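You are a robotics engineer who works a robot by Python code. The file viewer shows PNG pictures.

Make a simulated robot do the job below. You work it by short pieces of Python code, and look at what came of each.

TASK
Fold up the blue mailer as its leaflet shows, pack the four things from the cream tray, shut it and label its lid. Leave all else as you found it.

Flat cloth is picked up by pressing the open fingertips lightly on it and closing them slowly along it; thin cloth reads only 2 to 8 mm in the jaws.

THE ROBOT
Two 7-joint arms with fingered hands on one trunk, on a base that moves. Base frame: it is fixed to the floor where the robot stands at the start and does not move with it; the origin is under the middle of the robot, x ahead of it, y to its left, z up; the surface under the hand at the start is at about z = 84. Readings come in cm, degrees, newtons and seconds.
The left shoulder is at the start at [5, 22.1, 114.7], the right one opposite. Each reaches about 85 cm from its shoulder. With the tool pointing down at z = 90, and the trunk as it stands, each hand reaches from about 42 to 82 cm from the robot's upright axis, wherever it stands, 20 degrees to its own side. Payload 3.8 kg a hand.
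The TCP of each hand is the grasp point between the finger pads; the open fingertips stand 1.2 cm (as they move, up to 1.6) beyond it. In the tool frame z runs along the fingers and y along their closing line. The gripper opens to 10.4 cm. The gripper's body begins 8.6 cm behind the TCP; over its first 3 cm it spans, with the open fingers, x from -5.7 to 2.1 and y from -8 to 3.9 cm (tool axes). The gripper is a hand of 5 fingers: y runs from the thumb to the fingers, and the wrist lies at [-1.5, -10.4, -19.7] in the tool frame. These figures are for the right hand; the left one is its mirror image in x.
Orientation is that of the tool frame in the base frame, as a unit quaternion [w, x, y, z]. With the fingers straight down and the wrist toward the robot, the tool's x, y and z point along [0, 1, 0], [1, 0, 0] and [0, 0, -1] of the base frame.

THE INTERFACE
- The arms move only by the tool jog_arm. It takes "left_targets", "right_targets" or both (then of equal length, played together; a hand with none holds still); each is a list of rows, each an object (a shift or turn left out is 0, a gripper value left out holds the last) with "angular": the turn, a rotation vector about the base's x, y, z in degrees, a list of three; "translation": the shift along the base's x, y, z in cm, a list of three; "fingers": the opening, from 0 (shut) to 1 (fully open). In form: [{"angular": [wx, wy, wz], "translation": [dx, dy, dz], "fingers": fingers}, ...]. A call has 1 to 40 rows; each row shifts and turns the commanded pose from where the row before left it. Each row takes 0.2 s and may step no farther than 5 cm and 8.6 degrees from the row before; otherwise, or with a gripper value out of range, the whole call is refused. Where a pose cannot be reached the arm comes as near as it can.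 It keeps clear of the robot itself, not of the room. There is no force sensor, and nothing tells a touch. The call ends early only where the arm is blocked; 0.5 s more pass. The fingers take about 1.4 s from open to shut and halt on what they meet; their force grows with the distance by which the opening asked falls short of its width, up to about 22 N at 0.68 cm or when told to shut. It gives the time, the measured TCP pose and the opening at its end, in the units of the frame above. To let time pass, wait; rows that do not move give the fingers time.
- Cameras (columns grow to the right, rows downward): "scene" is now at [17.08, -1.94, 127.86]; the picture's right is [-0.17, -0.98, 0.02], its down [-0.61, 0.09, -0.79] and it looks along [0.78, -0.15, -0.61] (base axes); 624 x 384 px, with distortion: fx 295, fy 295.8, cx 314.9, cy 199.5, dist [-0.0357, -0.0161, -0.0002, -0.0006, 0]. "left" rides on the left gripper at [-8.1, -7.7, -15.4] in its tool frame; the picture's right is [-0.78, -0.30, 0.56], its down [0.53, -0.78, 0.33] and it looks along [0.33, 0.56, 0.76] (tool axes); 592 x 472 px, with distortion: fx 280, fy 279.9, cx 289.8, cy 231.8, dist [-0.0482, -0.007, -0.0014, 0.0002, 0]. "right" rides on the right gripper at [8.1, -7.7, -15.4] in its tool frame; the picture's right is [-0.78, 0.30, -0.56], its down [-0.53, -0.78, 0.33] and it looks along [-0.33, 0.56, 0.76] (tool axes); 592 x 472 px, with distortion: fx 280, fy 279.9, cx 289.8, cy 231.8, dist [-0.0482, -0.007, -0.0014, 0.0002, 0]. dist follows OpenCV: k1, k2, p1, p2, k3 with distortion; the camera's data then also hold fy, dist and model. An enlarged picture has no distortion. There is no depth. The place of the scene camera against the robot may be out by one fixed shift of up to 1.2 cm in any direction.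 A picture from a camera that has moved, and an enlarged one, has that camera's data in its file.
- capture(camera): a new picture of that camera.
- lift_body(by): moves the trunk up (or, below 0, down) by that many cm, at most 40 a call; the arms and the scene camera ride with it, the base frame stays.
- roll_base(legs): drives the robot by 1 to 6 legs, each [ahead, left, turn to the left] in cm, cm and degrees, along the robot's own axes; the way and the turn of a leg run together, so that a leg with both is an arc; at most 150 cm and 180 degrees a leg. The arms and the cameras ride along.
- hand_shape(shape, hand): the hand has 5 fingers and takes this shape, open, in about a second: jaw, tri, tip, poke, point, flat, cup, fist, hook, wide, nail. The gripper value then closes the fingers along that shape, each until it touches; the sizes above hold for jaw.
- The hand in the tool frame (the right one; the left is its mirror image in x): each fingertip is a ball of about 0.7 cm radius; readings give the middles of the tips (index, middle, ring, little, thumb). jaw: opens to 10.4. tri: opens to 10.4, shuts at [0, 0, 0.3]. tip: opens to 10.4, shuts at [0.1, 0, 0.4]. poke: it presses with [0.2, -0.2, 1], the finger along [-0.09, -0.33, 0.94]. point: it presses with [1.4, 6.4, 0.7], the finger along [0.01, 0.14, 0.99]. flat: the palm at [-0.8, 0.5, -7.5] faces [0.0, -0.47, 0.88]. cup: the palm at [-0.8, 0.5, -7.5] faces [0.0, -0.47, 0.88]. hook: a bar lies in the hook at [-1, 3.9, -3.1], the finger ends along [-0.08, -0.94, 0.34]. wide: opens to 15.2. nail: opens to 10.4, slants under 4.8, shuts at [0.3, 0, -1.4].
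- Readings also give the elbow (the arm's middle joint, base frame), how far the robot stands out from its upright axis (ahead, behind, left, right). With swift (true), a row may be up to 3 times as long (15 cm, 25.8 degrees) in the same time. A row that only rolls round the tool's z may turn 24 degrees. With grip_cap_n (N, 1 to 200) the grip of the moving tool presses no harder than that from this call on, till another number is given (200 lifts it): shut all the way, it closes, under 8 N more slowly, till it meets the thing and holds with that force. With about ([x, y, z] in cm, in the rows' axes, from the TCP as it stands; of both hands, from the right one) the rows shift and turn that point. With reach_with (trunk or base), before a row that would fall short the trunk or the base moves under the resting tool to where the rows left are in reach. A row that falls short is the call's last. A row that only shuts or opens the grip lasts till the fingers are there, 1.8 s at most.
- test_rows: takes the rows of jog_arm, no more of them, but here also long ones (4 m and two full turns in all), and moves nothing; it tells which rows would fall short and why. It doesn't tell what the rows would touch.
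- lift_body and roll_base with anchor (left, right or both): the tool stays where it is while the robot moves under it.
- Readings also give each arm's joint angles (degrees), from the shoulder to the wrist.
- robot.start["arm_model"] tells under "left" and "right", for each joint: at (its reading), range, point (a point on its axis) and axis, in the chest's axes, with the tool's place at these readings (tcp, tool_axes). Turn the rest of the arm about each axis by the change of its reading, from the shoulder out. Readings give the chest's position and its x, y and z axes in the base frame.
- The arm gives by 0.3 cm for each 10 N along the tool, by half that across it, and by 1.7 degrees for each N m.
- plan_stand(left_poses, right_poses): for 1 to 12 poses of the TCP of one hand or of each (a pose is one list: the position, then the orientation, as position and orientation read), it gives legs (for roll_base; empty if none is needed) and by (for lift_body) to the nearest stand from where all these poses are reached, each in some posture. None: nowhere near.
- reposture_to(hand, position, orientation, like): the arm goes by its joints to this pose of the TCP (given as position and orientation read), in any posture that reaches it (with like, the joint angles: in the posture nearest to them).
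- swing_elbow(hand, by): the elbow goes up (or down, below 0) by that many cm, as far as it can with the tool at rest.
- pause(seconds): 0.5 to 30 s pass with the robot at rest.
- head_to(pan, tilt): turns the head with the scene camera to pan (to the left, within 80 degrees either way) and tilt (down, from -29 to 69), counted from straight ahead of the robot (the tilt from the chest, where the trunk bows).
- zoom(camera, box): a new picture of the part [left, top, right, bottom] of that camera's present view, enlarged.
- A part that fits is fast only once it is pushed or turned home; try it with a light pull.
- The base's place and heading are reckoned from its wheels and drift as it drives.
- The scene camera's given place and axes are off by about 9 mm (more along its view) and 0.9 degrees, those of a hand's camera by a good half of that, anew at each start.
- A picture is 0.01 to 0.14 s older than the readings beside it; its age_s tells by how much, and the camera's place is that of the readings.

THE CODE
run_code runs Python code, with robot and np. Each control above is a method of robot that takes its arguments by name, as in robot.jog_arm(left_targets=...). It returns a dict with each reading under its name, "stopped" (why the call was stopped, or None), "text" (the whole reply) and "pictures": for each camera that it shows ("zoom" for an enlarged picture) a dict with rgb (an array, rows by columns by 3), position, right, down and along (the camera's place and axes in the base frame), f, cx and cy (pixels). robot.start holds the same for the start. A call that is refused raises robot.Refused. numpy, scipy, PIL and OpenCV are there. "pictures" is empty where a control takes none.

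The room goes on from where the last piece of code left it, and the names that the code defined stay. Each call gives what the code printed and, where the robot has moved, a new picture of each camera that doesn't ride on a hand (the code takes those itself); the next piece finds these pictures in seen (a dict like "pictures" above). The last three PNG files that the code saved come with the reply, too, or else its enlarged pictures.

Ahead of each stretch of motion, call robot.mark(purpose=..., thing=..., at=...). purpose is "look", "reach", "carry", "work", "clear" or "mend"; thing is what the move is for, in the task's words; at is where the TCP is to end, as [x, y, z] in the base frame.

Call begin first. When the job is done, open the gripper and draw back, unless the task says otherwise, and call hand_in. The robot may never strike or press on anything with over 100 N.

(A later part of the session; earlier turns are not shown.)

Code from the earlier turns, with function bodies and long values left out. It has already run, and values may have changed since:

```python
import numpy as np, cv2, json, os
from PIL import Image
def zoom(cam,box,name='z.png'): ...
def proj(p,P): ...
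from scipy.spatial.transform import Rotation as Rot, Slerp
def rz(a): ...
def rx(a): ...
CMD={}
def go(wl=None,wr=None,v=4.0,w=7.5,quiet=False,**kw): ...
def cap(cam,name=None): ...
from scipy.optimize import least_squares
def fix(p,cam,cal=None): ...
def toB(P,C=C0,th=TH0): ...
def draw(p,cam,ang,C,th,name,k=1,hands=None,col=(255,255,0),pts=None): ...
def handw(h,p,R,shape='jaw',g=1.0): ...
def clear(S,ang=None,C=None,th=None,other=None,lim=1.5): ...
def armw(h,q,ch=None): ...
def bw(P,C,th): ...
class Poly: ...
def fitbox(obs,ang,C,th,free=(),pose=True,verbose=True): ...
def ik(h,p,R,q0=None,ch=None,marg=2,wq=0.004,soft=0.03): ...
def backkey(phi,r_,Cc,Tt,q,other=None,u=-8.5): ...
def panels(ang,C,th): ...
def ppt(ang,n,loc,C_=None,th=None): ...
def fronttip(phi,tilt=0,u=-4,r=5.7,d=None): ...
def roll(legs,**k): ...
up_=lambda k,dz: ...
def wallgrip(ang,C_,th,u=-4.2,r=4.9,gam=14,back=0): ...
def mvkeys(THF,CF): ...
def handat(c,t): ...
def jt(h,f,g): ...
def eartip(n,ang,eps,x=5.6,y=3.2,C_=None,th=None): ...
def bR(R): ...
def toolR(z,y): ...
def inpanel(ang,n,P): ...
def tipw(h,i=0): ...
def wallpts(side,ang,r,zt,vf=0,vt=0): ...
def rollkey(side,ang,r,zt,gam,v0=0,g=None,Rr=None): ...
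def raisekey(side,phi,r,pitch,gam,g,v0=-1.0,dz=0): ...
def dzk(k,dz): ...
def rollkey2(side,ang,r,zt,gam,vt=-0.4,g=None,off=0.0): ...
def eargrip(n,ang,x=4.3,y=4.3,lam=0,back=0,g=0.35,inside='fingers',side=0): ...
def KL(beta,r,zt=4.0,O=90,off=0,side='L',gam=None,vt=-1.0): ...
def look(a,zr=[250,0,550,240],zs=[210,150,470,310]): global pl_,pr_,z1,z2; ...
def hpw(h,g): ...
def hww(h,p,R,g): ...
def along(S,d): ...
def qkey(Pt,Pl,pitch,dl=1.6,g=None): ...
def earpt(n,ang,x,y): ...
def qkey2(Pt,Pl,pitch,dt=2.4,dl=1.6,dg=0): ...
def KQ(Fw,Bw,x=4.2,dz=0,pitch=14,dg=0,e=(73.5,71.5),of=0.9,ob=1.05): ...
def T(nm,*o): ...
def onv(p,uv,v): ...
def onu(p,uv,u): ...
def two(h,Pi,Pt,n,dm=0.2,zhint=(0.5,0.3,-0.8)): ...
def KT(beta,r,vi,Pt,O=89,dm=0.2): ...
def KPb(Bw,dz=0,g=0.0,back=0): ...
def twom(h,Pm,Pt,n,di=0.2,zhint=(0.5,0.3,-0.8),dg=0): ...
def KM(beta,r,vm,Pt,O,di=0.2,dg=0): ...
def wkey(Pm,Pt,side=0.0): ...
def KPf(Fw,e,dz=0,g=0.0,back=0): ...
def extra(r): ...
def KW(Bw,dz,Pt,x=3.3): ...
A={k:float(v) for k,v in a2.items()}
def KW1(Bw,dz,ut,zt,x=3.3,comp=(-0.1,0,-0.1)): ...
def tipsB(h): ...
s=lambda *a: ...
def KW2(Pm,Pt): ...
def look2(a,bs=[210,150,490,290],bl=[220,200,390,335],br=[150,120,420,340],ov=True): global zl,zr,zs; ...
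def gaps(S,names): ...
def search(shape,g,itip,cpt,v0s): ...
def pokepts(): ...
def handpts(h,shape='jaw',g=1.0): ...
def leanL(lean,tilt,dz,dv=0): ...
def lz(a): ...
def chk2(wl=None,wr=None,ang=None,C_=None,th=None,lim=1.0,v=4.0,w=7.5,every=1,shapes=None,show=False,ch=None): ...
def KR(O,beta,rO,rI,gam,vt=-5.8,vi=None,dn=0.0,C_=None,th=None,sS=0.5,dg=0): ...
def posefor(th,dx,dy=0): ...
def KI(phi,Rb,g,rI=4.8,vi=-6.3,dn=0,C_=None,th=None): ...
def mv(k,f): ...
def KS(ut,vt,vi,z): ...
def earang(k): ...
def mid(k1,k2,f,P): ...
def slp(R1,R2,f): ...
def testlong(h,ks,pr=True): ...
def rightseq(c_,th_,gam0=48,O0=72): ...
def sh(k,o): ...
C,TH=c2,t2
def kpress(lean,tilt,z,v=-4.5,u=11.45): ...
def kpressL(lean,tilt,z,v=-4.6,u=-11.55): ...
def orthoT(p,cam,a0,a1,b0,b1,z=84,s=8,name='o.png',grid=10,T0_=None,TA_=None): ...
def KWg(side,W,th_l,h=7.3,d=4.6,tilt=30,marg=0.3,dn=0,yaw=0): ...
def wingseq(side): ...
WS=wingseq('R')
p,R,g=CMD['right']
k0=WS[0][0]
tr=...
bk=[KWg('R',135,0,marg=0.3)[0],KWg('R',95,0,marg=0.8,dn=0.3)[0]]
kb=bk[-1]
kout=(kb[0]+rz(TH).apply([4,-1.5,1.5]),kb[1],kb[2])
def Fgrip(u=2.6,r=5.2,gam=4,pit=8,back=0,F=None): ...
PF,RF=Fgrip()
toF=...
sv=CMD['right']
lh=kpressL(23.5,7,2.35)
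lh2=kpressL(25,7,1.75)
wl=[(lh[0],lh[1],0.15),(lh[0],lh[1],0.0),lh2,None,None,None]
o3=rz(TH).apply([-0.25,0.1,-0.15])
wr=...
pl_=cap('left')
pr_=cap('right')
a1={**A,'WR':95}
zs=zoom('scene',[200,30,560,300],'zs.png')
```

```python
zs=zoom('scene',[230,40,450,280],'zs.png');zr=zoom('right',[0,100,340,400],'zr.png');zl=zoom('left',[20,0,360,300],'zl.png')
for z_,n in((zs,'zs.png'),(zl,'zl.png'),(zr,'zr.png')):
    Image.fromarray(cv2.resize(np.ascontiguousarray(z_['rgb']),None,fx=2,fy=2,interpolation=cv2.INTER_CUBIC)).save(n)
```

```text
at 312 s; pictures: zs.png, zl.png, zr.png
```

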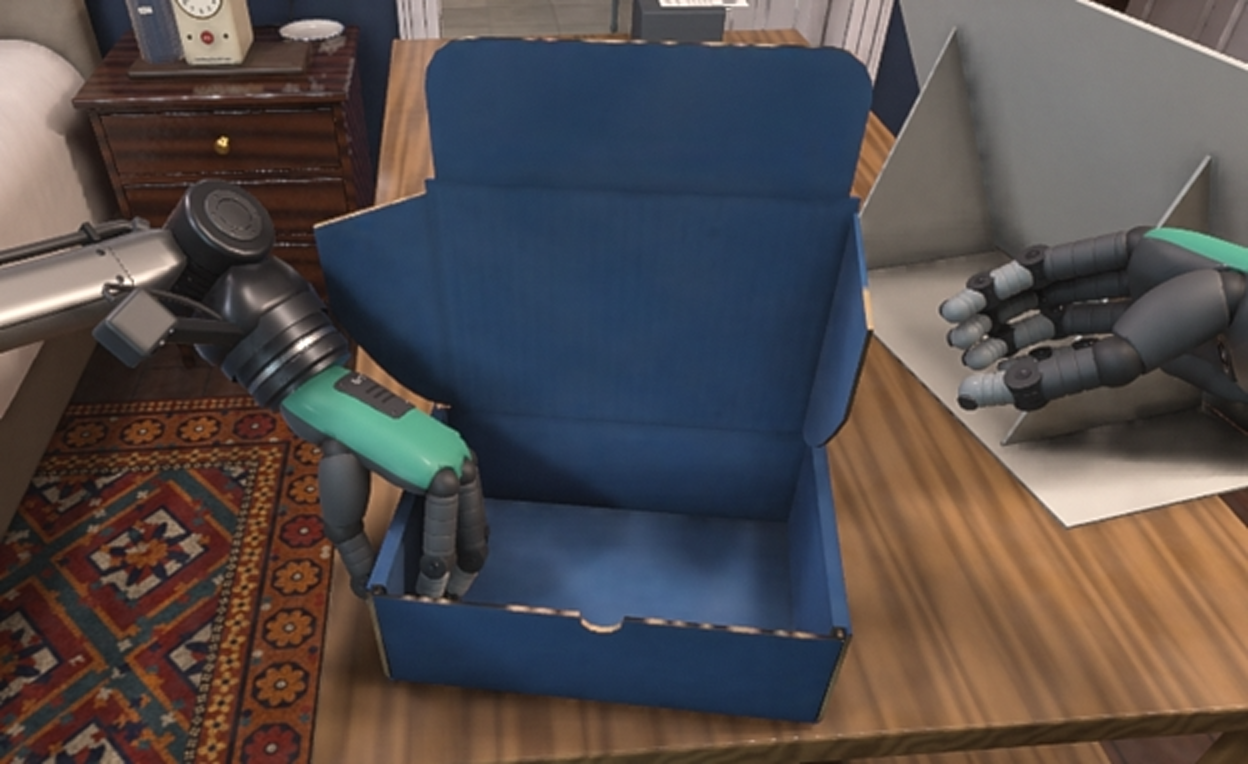

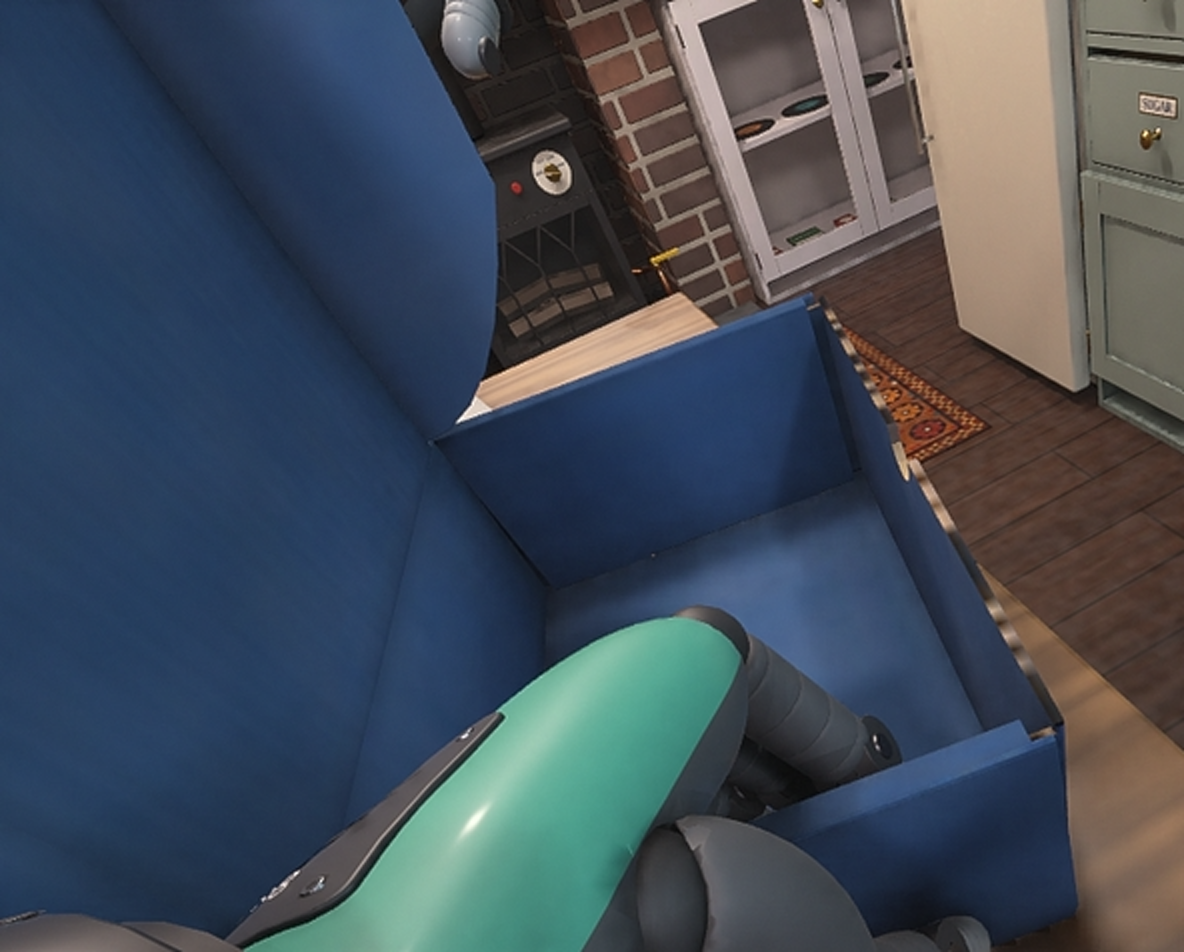

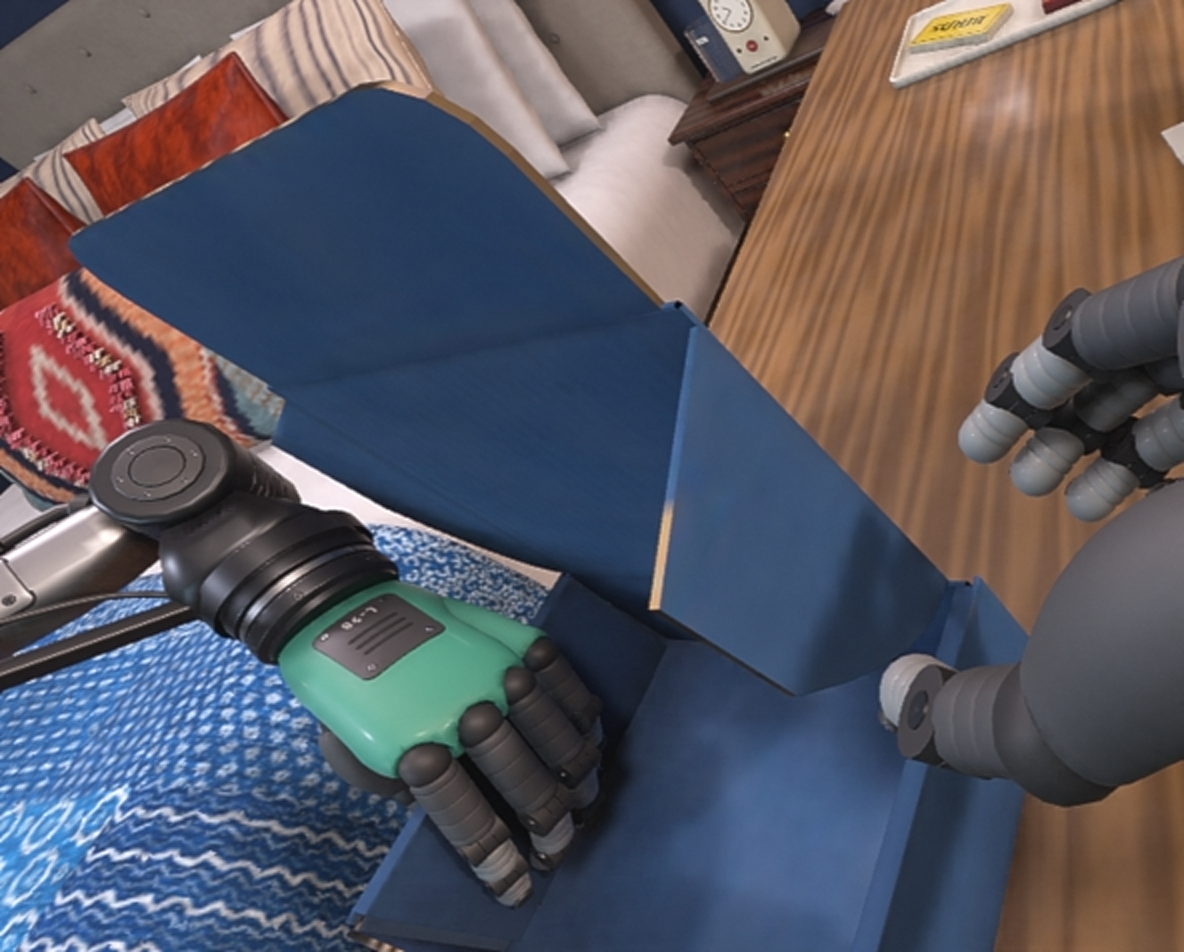

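```python
s2=lambda *a:(np.array(a)+0.5)/2-0.5
a2,c2,t2=fitbox([('scene',zs,[('F',0,s2(817,720)),('F',1,s2(391,678)),('F',6,s2(841,637)),('F',2,s2(377,596)),('L',2,s2(858,200)),('L',3,s2(427,180)),('WR',5,s2(869,331)),('WL',5,s2(316,228))]),
 ('right',zr,[('L',2,s2(674,305)),('WR',5,s2(654,609)),('WR',4,s2(798,695)),('bot',3,s2(665,642))]),
 ('left',zl,[('bot',2,s2(549,588)),('bot',1,s2(866,473)),('WR',4,s2(494,178)),('F',2,s2(1060,725))])],{**A,'WR':85},C,TH,free=['F','B','L','WR','WL'])
A.update(a2);C,TH=c2,t2
print(tipsB('left'))
for z_,c_,n in((zs,'scene','zs.png'),(zr,'right','zr.png')): draw(z_,c_,A,C,TH,n,k=1.5)
```

```text
C [43.75  1.38 84.25] th -94.4 {'B': np.float64(94.1), 'L': np.float64(-3.6), 'F': np.float64(89.5), 'eBR': 90, 'eFR': 90, 'eBL': 81.2, 'eFL': 92.3, 'OL': 90, 'SL': 90, 'IL': 90, 'OR': 90, 'SR': 90, 'IR': 90, 'WR': np.float64(88.6), 'WL': np.float64(5.0)} res [-0.3  0.3  0.1  0.1  0.1 -0.  -0.1 -0.3  0.3  0.2  0.1 -0.1  0.  -0.4 -0.1 -0.1  0.6  0.1  0.  -0.3  0.   0.1 -0.2 -0.1 -0.3  0.4  0.1  0.1  0.3  0.9  0.1
 -0.3]
[[-10.32  -5.     2.07]
 [-10.24  -3.45   1.34]
 [-10.08  -1.69   1.01]
 [-10.21   0.15   1.49]
 [-12.3   -4.31   1.64]]
at 312 s; pictures: zs.png, zr.png
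```

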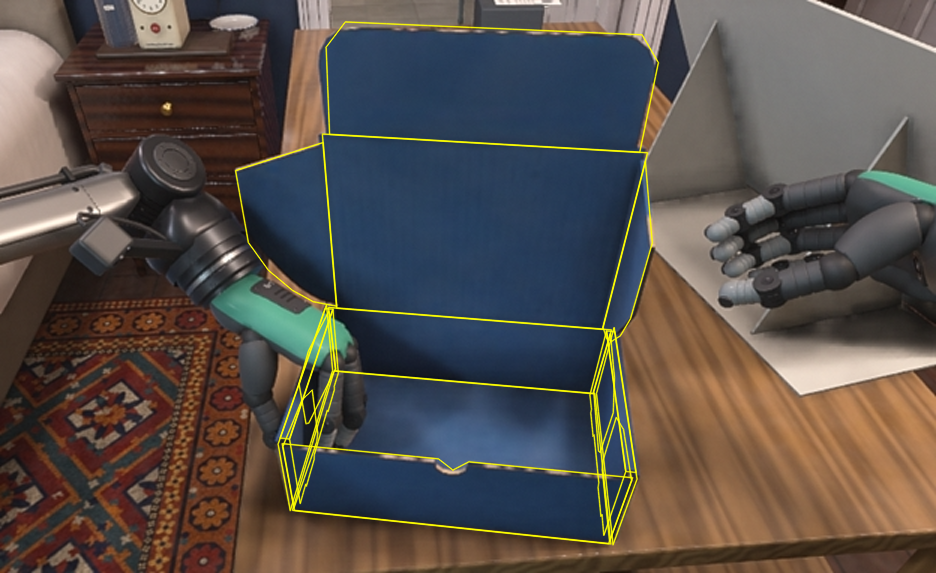

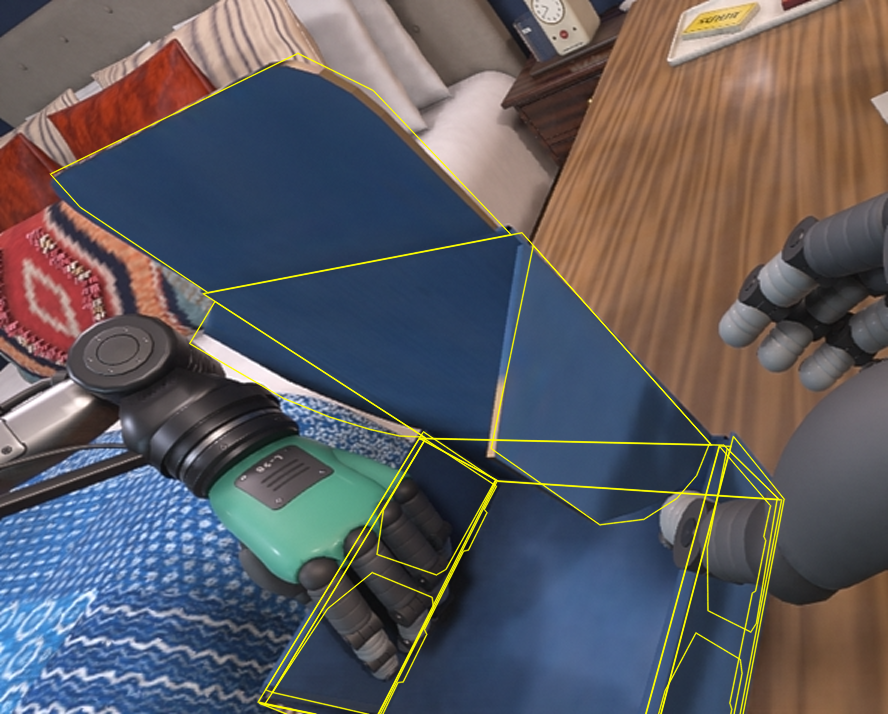

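```python
A.update(B=92.5,L=-2,WL=0,WR=87)
o3=rz(TH).apply([-0.5,0.1,0.1])
ks=[KWg('R',95,0,marg=0.6)[0],KWg('R',120,0,marg=0.2)[0],KWg('R',146,0,marg=0)[0],KWg('R',174,0,marg=0,d=4.8)[0]]
print([round(k[2]*15.2,1) for k in ks])
bk=[KWg('R',135,0,marg=0.3)[0],KWg('R',98,0,marg=0.8,dn=0.3)[0]];kb=bk[-1];kout=(kb[0]+rz(TH).apply([4,-1.5,1.5]),kb[1],kb[2])
wr=[(*sh(k,o3),n) for k,n in zip(ks,[2,1,2,3])]+[(*sh(ks[-1],o3),1),(*sh(bk[0],o3),2),(*bk[1],1),(*kout,2)]
robot.mark(purpose='work',thing='blue mailer: fold the right wing',at=list(map(float,ks[-1][0])))
r=go(None,wr,grip_cap_n=10)
zs=zoom('scene',[230,40,450,280],'zs.png');zr=zoom('right',[0,100,340,400],'zr.png')
for z_,c_,n in((zs,'scene','zs.png'),(zr,'right','zr.png')): draw(z_,c_,{**A,'WR':95},C,TH,n,k=1.5)
```

```text
[4.8, 4.1, 2.8, 0.9]
left [40.32 12.7  86.31] err [ 0.14 -0.19  0.31] rot err [ 0.1 -0.6 -0.2] w 0.34 J [87.6, 28.7, -93.8, 56.4, 136.1, -85.0, -68.7] elb [21.75, 36.48, 109.6]
right [ 46.97 -14.79 100.85] err [-0.01 -0.26  0.12] rot err [ 0.1  0.1 -0.1] w 5.02 J [60.7, 70.7, -55.1, 105.5, 105.0, -28.9, 42.0] elb [5.73, -46.01, 108.71]
t 314.9 chest [-8.92, 2.84, 115.22] base [-10.08, 3.19, 0.2] stopped None
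at 315 s; pictures: scene, zs.png, zr.png
```

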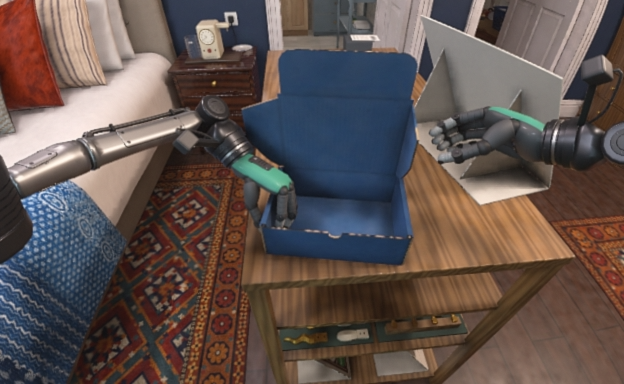

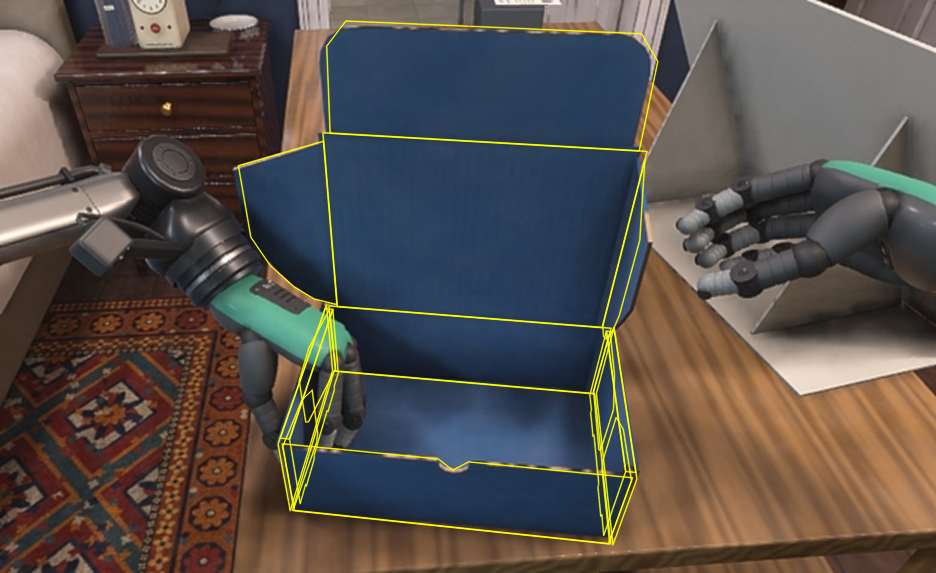

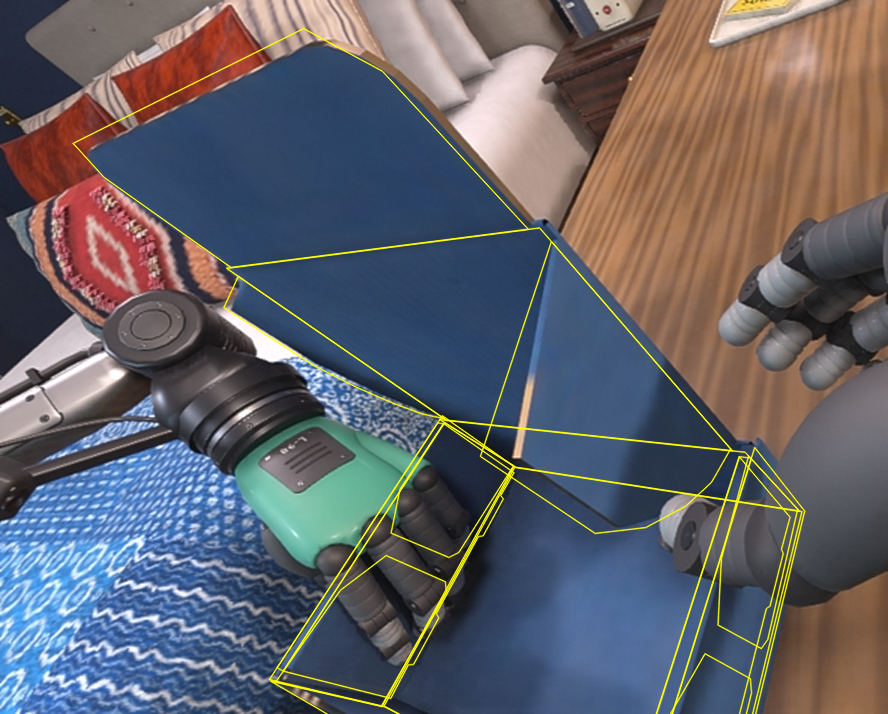

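```python
A.update(WR=86,B=92,L=-2.5);C=C+[0.15,0.05,0]
PF,RF=Fgrip()
R_=CMD['right'][1]
toF=[(bw([14.5,-4,16],C,TH),slp(R_,RF,0.35),0.3),(bw([6,-8.3,12.5],C,TH),slp(R_,RF,0.85),0.26),(Fgrip(back=3)[0],RF,0.24),(PF+[0,0,0.2],RF,0.2)]
chk2(None,toF,lim=1.0,w=8.4);t=testlong('right',toF)
WSL=wingseq('L');q=None
for k,a in WSL:
    q,e1,e2=ik('left',k[0],k[1],q);W=np.vstack([handw('left',k[0],k[1],'jaw',k[2]),armw('left',q)])
    print(a['WL'],toB(k[0],C,TH)[0].round(1),round(k[2],2),q.round(0),round(e1,1),clear(W,a,C,TH,hww('right',PF,RF,0),lim=1.5))
p,R,g=CMD['left'];k0=WSL[0][0];R20=kpressL(20,7,3)[1]
trl=[(bw([-11.4,-4.5,3.2],C,TH),R20,0.24),(bw([-11.2,-4.4,9.2],C,TH),slp(R20,k0[1],0.04),0.24),(bw([-13.5,-3.5,12.5],C,TH),slp(R20,k0[1],0.35),0.14),(bw([-19.5,1,14.5],C,TH),slp(R20,k0[1],0.7),0.0),(bw([-21.3,7,15],C,TH),slp(R20,k0[1],0.92),0.0),k0,WSL[1][0]]
chk2(trl,None,lim=0.8,w=8.4);testlong('left',trl+[k for k,a in WSL[2:]])
```

```text
9 right [35.7 -0.6 89.6] [  78.   32.  -85.  124.   27. -100.   87.] 
4 every row is in reach
0 [-20.5  11.5  15. ] 0.0 [ 92.  50. -93.  66. 152. -39.  -3.] 0.0 
0 [-15.8  11.   15. ] 0.0 [ 94.  49. -96.  73. 150. -32.   3.] 0.0 WL:-0.1(thumb6)
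15 [-15.9   7.7  14.9] 0.09 [ 95.  56. -98.  83. 148. -28.   5.] 0.0 WL:-0.7(thumb6)
40 [-15.3   6.1  14.1] 0.4 [ 95.  58. -99.  88. 147. -25.   6.] 0.0 WL:-0.0(thumb9)
65 [-13.8   5.4  13.6] 0.53 [  96.   58. -100.   91.  146.  -22.    7.] 0.0 WL:-0.0(thumb9)
90 [-12.    5.3  14.2] 0.54 [  98.   57. -103.   93.  144.  -20.   11.] 0.0 WL:-0.0(thumb9)
115 [-9.9  5.7 14.8] 0.44 [ 101.   54. -106.   93.  143.  -18.   15.] 0.0 L:0.4(mid9) WL:-0.0(thumb9)
140 [-8.1  6.3 15.1] 0.3 [ 103.   51. -107.   92.  142.  -16.   17.] 0.0 L:-0.0(idx9) WL:-0.0(thumb9)
167 [-6.7  7.1 15. ] 0.14 [ 103.   48. -108.   90.  142.  -15.   18.] 0.0 L:-0.0(idx9) WL:-0.0(thumb9)
0 left [40.3 13.1 87.4]  OL:0.6(thumb9) SL:0.2(lit2) IL:0.1(lit2)
1 left [40.3 13.  90.4]  OL:0.5(thumb9) SL:0.8(lit7) IL:0.5(lit9)
17 left [56.1 16.4 99.2] [ 92.  49. -93.  73. 146. -33.   5.] WL:-0.1(thumb6)
14 every row is in reach
at 315 s; pictures: scene
```

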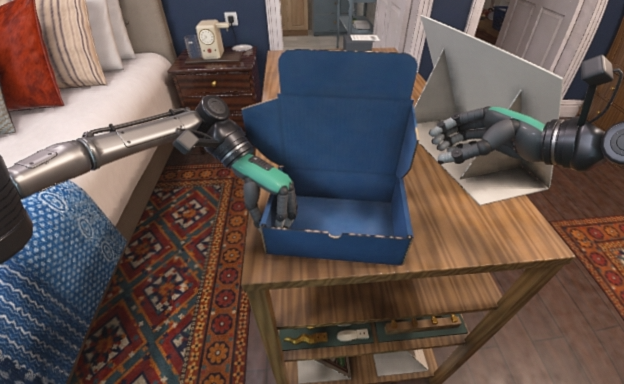

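```python
robot.mark(purpose='reach',thing='blue mailer: front wall',at=list(map(float,PF)))
r=go(None,toF+[(PF+[0,0,0.2],RF,0.0,2)],w=8.4,grip_cap_n=200,quiet=True)
robot.mark(purpose='reach',thing='blue mailer: left wing of the lid',at=list(map(float,WSL[1][0][0])))
wl=[(*trl[0],2),(*trl[1],2)]+trl[2:6]+[(*trl[6],2)]
wr=[(PF+[0,0,-0.6],RF,0.0)]+[None]*6
r=go(wl,wr,w=8.4)
print(tipsB('right'));print(tipsB('left'))
zs=zoom('scene',[210,40,450,280],'zs.png');draw(zs,'scene',A,C,TH,'zs.png',k=1.5);pl_=cap('left');draw(pl_,'left',A,C,TH,'l.png',k=1.5)
```

```text
left [56.33 16.25 99.32] err [ 0.21 -0.11  0.07] rot err [ 0.1  0.2 -0. ] w 0.01 J [86.3, 48.8, -83.2, 72.2, 136.6, -35.0, 10.0] elb [16.1, 45.05, 110.17]
right [35.93 -0.81 89.55] err [ 0.18 -0.26  0.7 ] rot err [ 0.2 -0.2  0.1] w 0.14 J [78.1, 33.4, -85.0, 124.3, 26.9, -98.7, 87.5] elb [19.71, -32.61, 105.99]
t 324.2 chest [-8.96, 2.87, 115.24] base [-10.08, 3.19, 0.2] stopped None
[[ 2.23 -7.15  4.96]
 [ 3.83 -7.03  5.23]
 [ 5.53 -7.02  5.7 ]
 [ 6.96 -7.11  6.97]
 [ 2.89 -8.28  4.99]]
[[-15.02  11.88  15.5 ]
 [-15.92  11.52  13.92]
 [-17.06  11.71  12.71]
 [-18.95  11.71  12.14]
 [-15.6   11.18  14.99]]
at 324 s; pictures: scene, zs.png, l.png
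```

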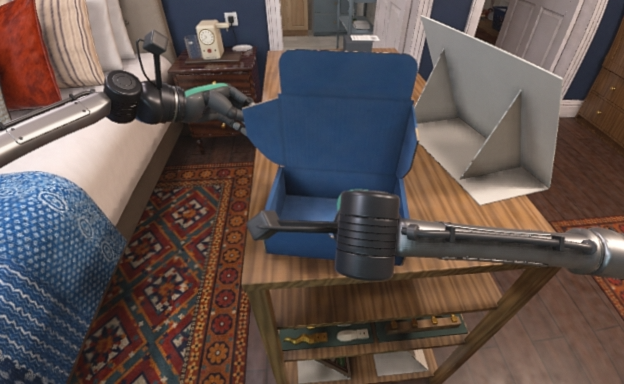

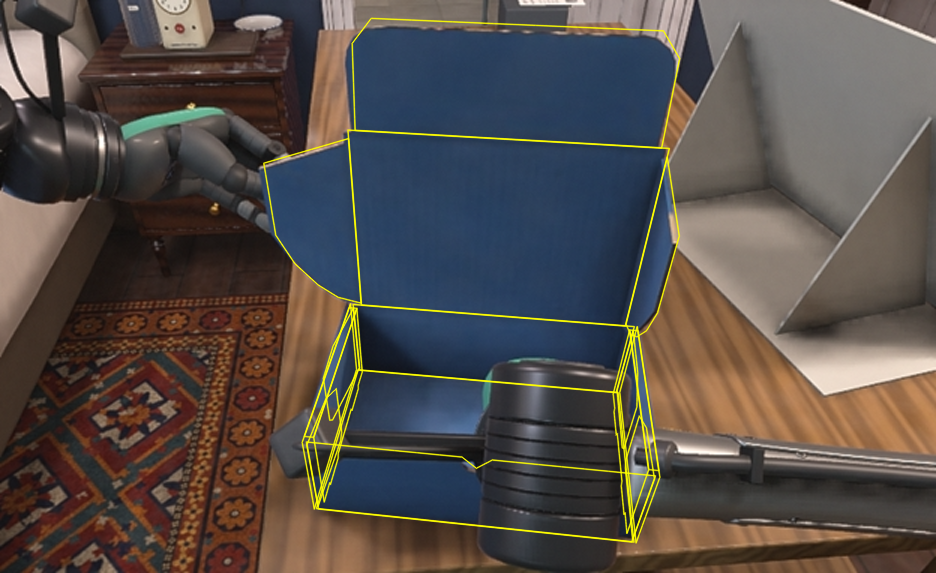

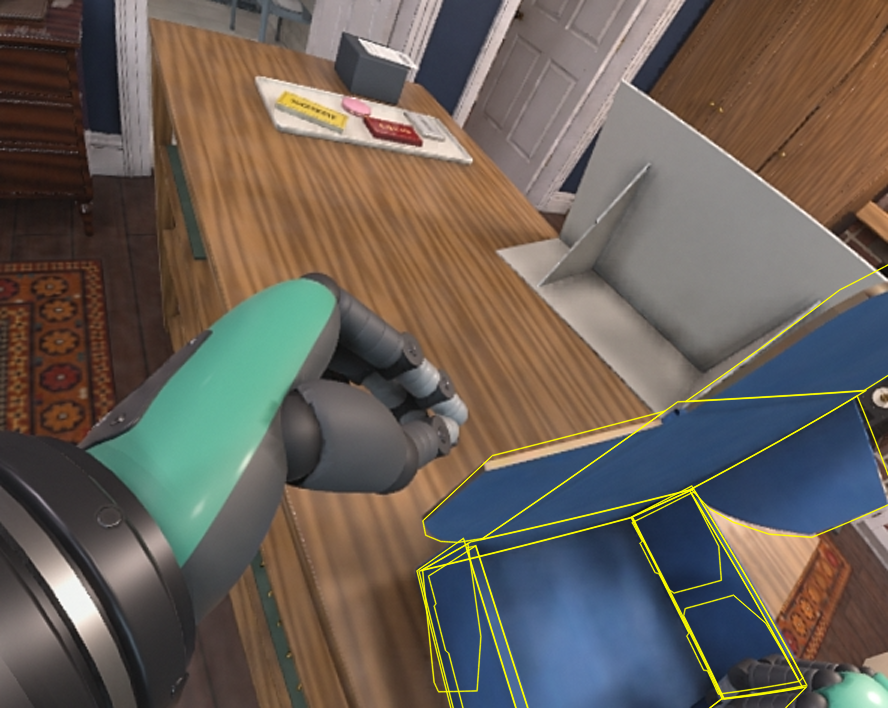

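```python
VL0=pl_;VL1=zoom('left',[160,10,330,125],'vl1.png');VL2=zoom('left',[300,40,592,300],'vl2.png')
WSL=wingseq('L');kfl=KWg('L',174,0,marg=0,d=4.8)[0]
o3=rz(TH).apply([0.1,-0.2,-0.05])
bk=[KWg('L',135,0,marg=0.3)[0],KWg('L',96,0,marg=0.8,dn=0.3)[0]];kb=bk[-1];koutL=(kb[0]+rz(TH).apply([-4.5,-1.5,1.5]),kb[1],kb[2])
wl=[(*sh(k,o3),n) for (k,a),n in zip(WSL[2:-1],[2,2,2,2,2,2])]+[(*sh(kfl,o3),3),(sh(kfl,o3)[0],kfl[1],0.03,6),(*sh(bk[0],o3),3),(*bk[1],2),(*koutL,2)]
robot.mark(purpose='work',thing='blue mailer: fold the left wing',at=list(map(float,kfl[0])))
r=go(wl,None,grip_cap_n=10)
a1={**A,'WL':90}
zs=zoom('scene',[210,40,450,280],'zs.png');draw(zs,'scene',a1,C,TH,'zs.png',k=1.5);pl_=cap('left');draw(pl_,'left',a1,C,TH,'l.png',k=1.5);pr_=cap('right');draw(pr_,'right',a1,C,TH,'r.png',k=1.5)
```

```text
left [ 49.83  17.31 100.78] err [ 0.05  0.   -0.03] rot err [ 0.2  0.3 -0. ] w 5.09 J [87.9, 62.2, -85.3, 92.1, 132.1, -29.9, 18.1] elb [11.4, 49.55, 112.07]
right [35.87 -0.5  89.51] err [0.12 0.05 0.66] rot err [ 0.2 -0.1  0.3] w 0.13 J [78.0, 33.2, -85.2, 124.2, 26.8, -98.5, 87.5] elb [19.6, -32.65, 106.26]
t 331.4 chest [-9.07, 3.0, 115.31] base [-10.08, 3.19, 0.2] stopped None
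at 331 s; pictures: scene, zs.png, l.png, r.png
```

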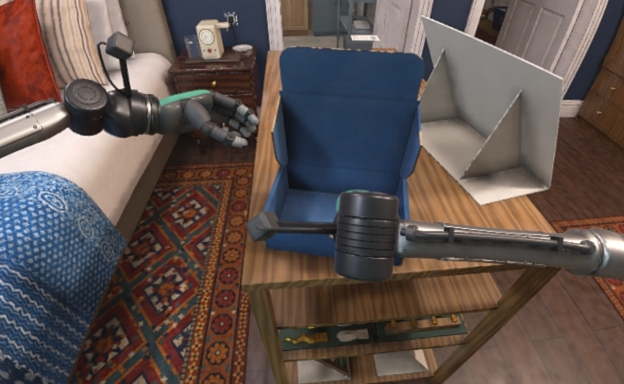

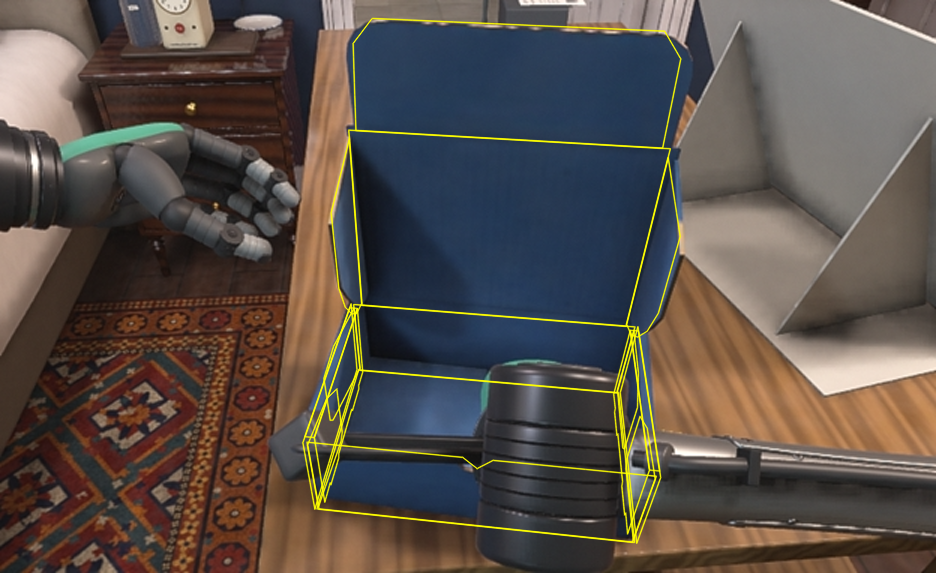

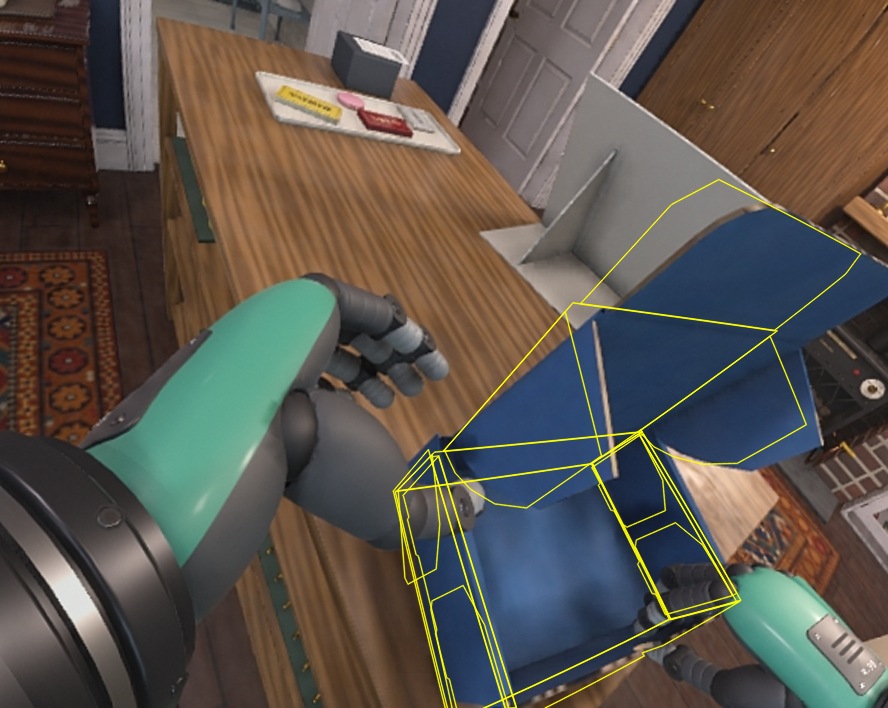

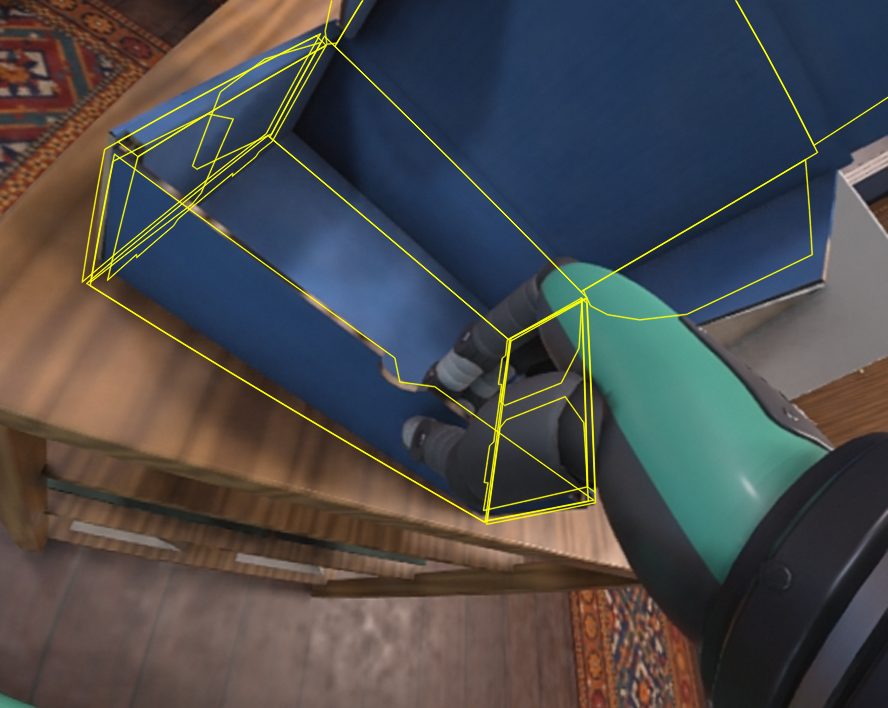

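```python
a2,c2,t2=fitbox([('scene',zs,[('F',1,s(322,500)),('L',2,s(679,150)),('L',3,s(351,126)),('WR',5,s(684,257)),('WL',5,s(329,220))]),
 ('left',pl_,[('WL',5,s(617,474)),('WL',6,s(594,322)),('WR',5,s(821,444)),('WR',6,s(803,349))]),
 ('right',pr_,[('F',1,s(100,266)),('OL',3,s(112,134)),('bot',3,s(293,130)),('WR',5,s(823,284)),('WR',6,s(839,171))])],{**A,'WL':85},C,TH,free=['F','B','L','WR','WL'])
A.update(a2);C,TH=c2,t2
print(tipsB('right'))
draw(zs,'scene',A,C,TH,'zs.png',k=1.5);draw(pl_,'left',A,C,TH,'l.png',k=1.5);draw(pr_,'right',A,C,TH,'r.png',k=1.5)
```

```text
C [44.1   1.28 84.25] th -97.1 {'B': np.float64(98.8), 'L': np.float64(-7.4), 'F': np.float64(89.5), 'eBR': 90, 'eFR': 90, 'eBL': 81.2, 'eFL': 92.3, 'OL': 90, 'SL': 90, 'IL': 90, 'OR': 90, 'SR': 90, 'IR': 90, 'WR': np.float64(84.3), 'WL': np.float64(89.9)} res [-0.3 -0.   0.1  0.8  0.1  0.7  0.2 -0.2  0.2  0.1 -0.6 -0.2 -0.9  0.  -0.2  0.2 -1.6  0.5 -0.1  0.2  0.2 -0.  -1.   0.5 -0.1 -0.  -1.4  0.6]
[[ 2.43 -7.31  4.94]
 [ 3.83 -7.1   5.14]
 [ 5.44 -7.07  5.65]
 [ 6.93 -7.42  6.8 ]
 [ 2.74 -8.44  4.98]]
at 331 s; pictures: zs.png, l.png, r.png
```

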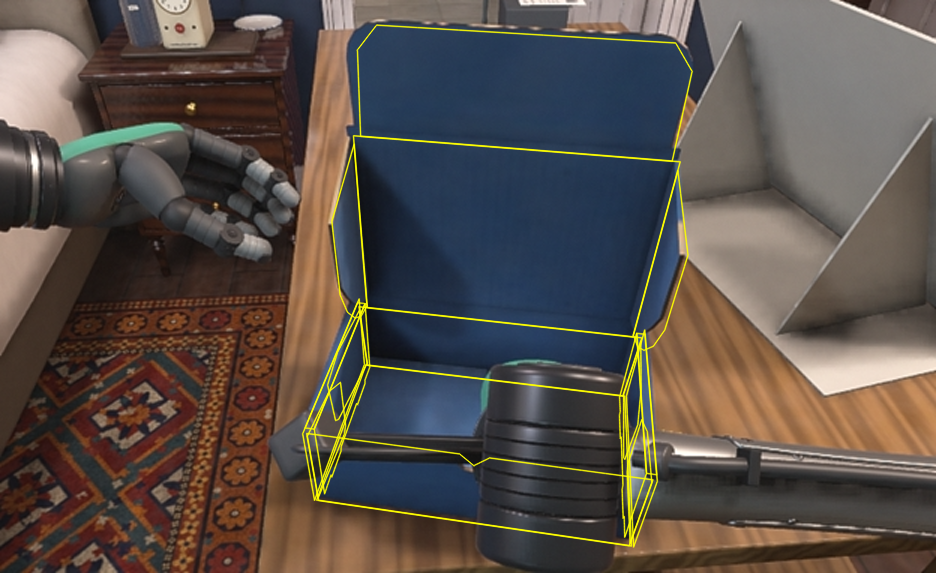

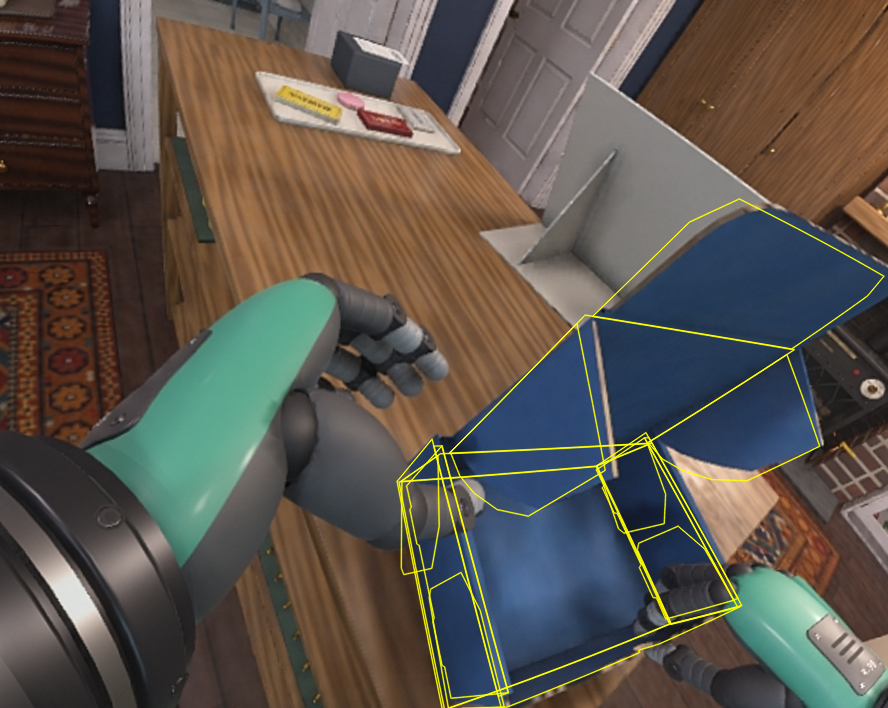

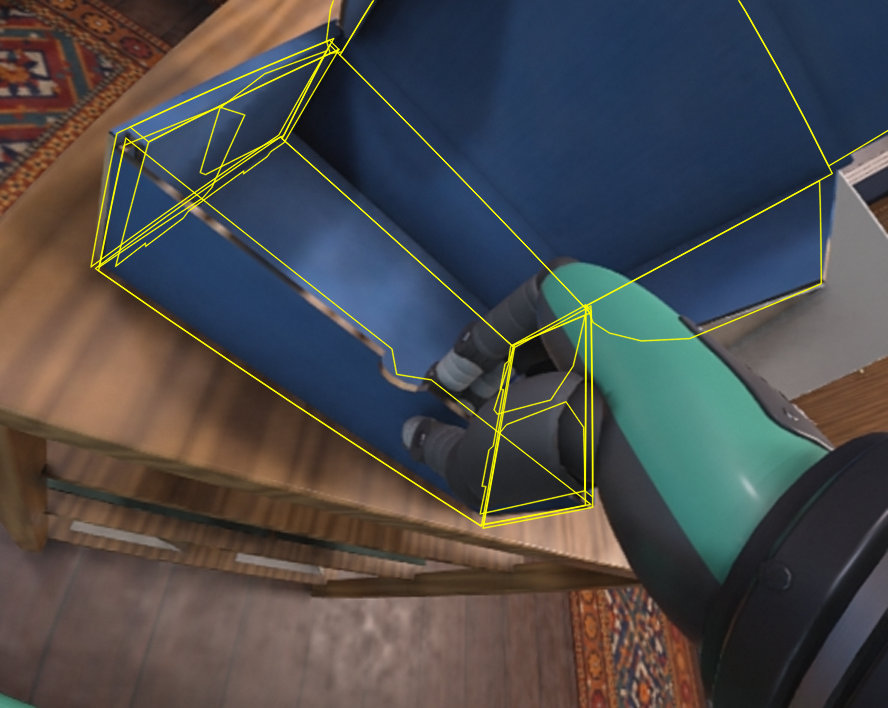

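```python
def fit6(obs,ang,c0,R0,free=(),pr=True):
    free=list(free);FO=[(fix(p,c),d) for c,p,d in obs]
    def un(x): return {**ang,**{k:float(x[6+i]) for i,k in enumerate(free)}},x[:3],R0*Rot.from_rotvec(x[3:6],degrees=True)
    def f(x):
        a,c,R=un(x);pp,FR=panels(a,np.zeros(3),0);r=[]
        for q,d in FO:
            P=c+R.apply([pp[n][i] if isinstance(i,int) else FR[n][1]+FR[n][0].apply(list(i)+[0]*(3-len(i))) for n,i,uv in d])
            r.append(((proj(q,P)-np.array([uv for _,_,uv in d]))*np.linalg.norm(P-q['position'],axis=1)[:,None]/q['f']).ravel())
        r.append((x-x0)*np.r_[[1e-3]*6,[0.01]*len(free)]);return np.concatenate(r)
    x0=np.r_[c0,0,0,0,[ang.get(k,0) for k in free]].astype(float);s_=least_squares(f,x0,loss='soft_l1',f_scale=0.2);a,c,R=un(s_.x)
    if pr: print('C',c,'ypr',R.as_euler('ZXY',degrees=True).round(1),{k:round(a[k],1) for k in free},'res',f(s_.x)[:-len(x0)].round(1))
    return a,c,R
def draw6(p,cam,ang,c,R,name,k=1.5,extra=None):
    q=fix(p,cam);im=cv2.resize(np.ascontiguousarray(p['rgb']),None,fx=k,fy=k,interpolation=cv2.INTER_CUBIC)
    PP=[c+R.apply(P) for n,P in panels(ang,np.zeros(3),0)[0].items() if n[0]!='e'] if ang is not None else []
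    for P in PP+list(extra or []):
        for i in range(len(P)):
            S=np.linspace(P[i],P[(i+1)%len(P)],12);cc=(S-q['position'])@np.array([q['right'],q['down'],q['along']]).T
            S=S[(cc[:,2]>1)&(np.hypot(cc[:,0],cc[:,1])<1.55*cc[:,2])]
            if len(S)>1: cv2.polylines(im,[np.round(((proj(q,S)+0.5)*k-0.5)*16).astype(np.int32)],False,(255,255,0),1,cv2.LINE_AA,4)
    Image.fromarray(im).save(name)
obs=[('scene',zs,[('F',1,s(322,500)),('L',2,s(679,150)),('L',3,s(351,126)),('WR',5,s(684,257)),('WL',5,s(329,220))]),
 ('left',pl_,[('WL',5,s(617,474)),('WL',6,s(594,322)),('WR',5,s(821,444)),('WR',6,s(803,349))]),
 ('right',pr_,[('F',1,s(100,266)),('OL',3,s(112,134)),('bot',3,s(293,130)),('WR',5,s(823,284)),('WR',6,s(839,171)),('F',2,s(119,147))])]
a6,c6,R6=fit6(obs,{**A,'B':90,'L':-1,'F':87},C,rz(TH),free=['F','B','L','WR','WL'])
draw6(zs,'scene',a6,c6,R6,'zs.png');draw6(pl_,'left',a6,c6,R6,'l.png');draw6(pr_,'right',a6,c6,R6,'r.png')
```

```text
C [44.17  1.15 84.84] ypr [-96.6   2.5  -0.1] {'F': 87.8, 'B': 87.6, 'L': 8.1, 'WR': 86.2, 'WL': 89.9} res [-0.1 -0.1  0.4  0.1 -0.1  0.1  0.1 -0.3  0.1  0.1 -0.3  0.  -0.  -0.1  0.   0.1 -0.2  0.1  0.1  0.2  0.1  0.1 -0.6 -0.2  0.1 -0.2  0.2  0.1 -0.1 -0.1]
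at 331 s; pictures: zs.png, l.png, r.png
```

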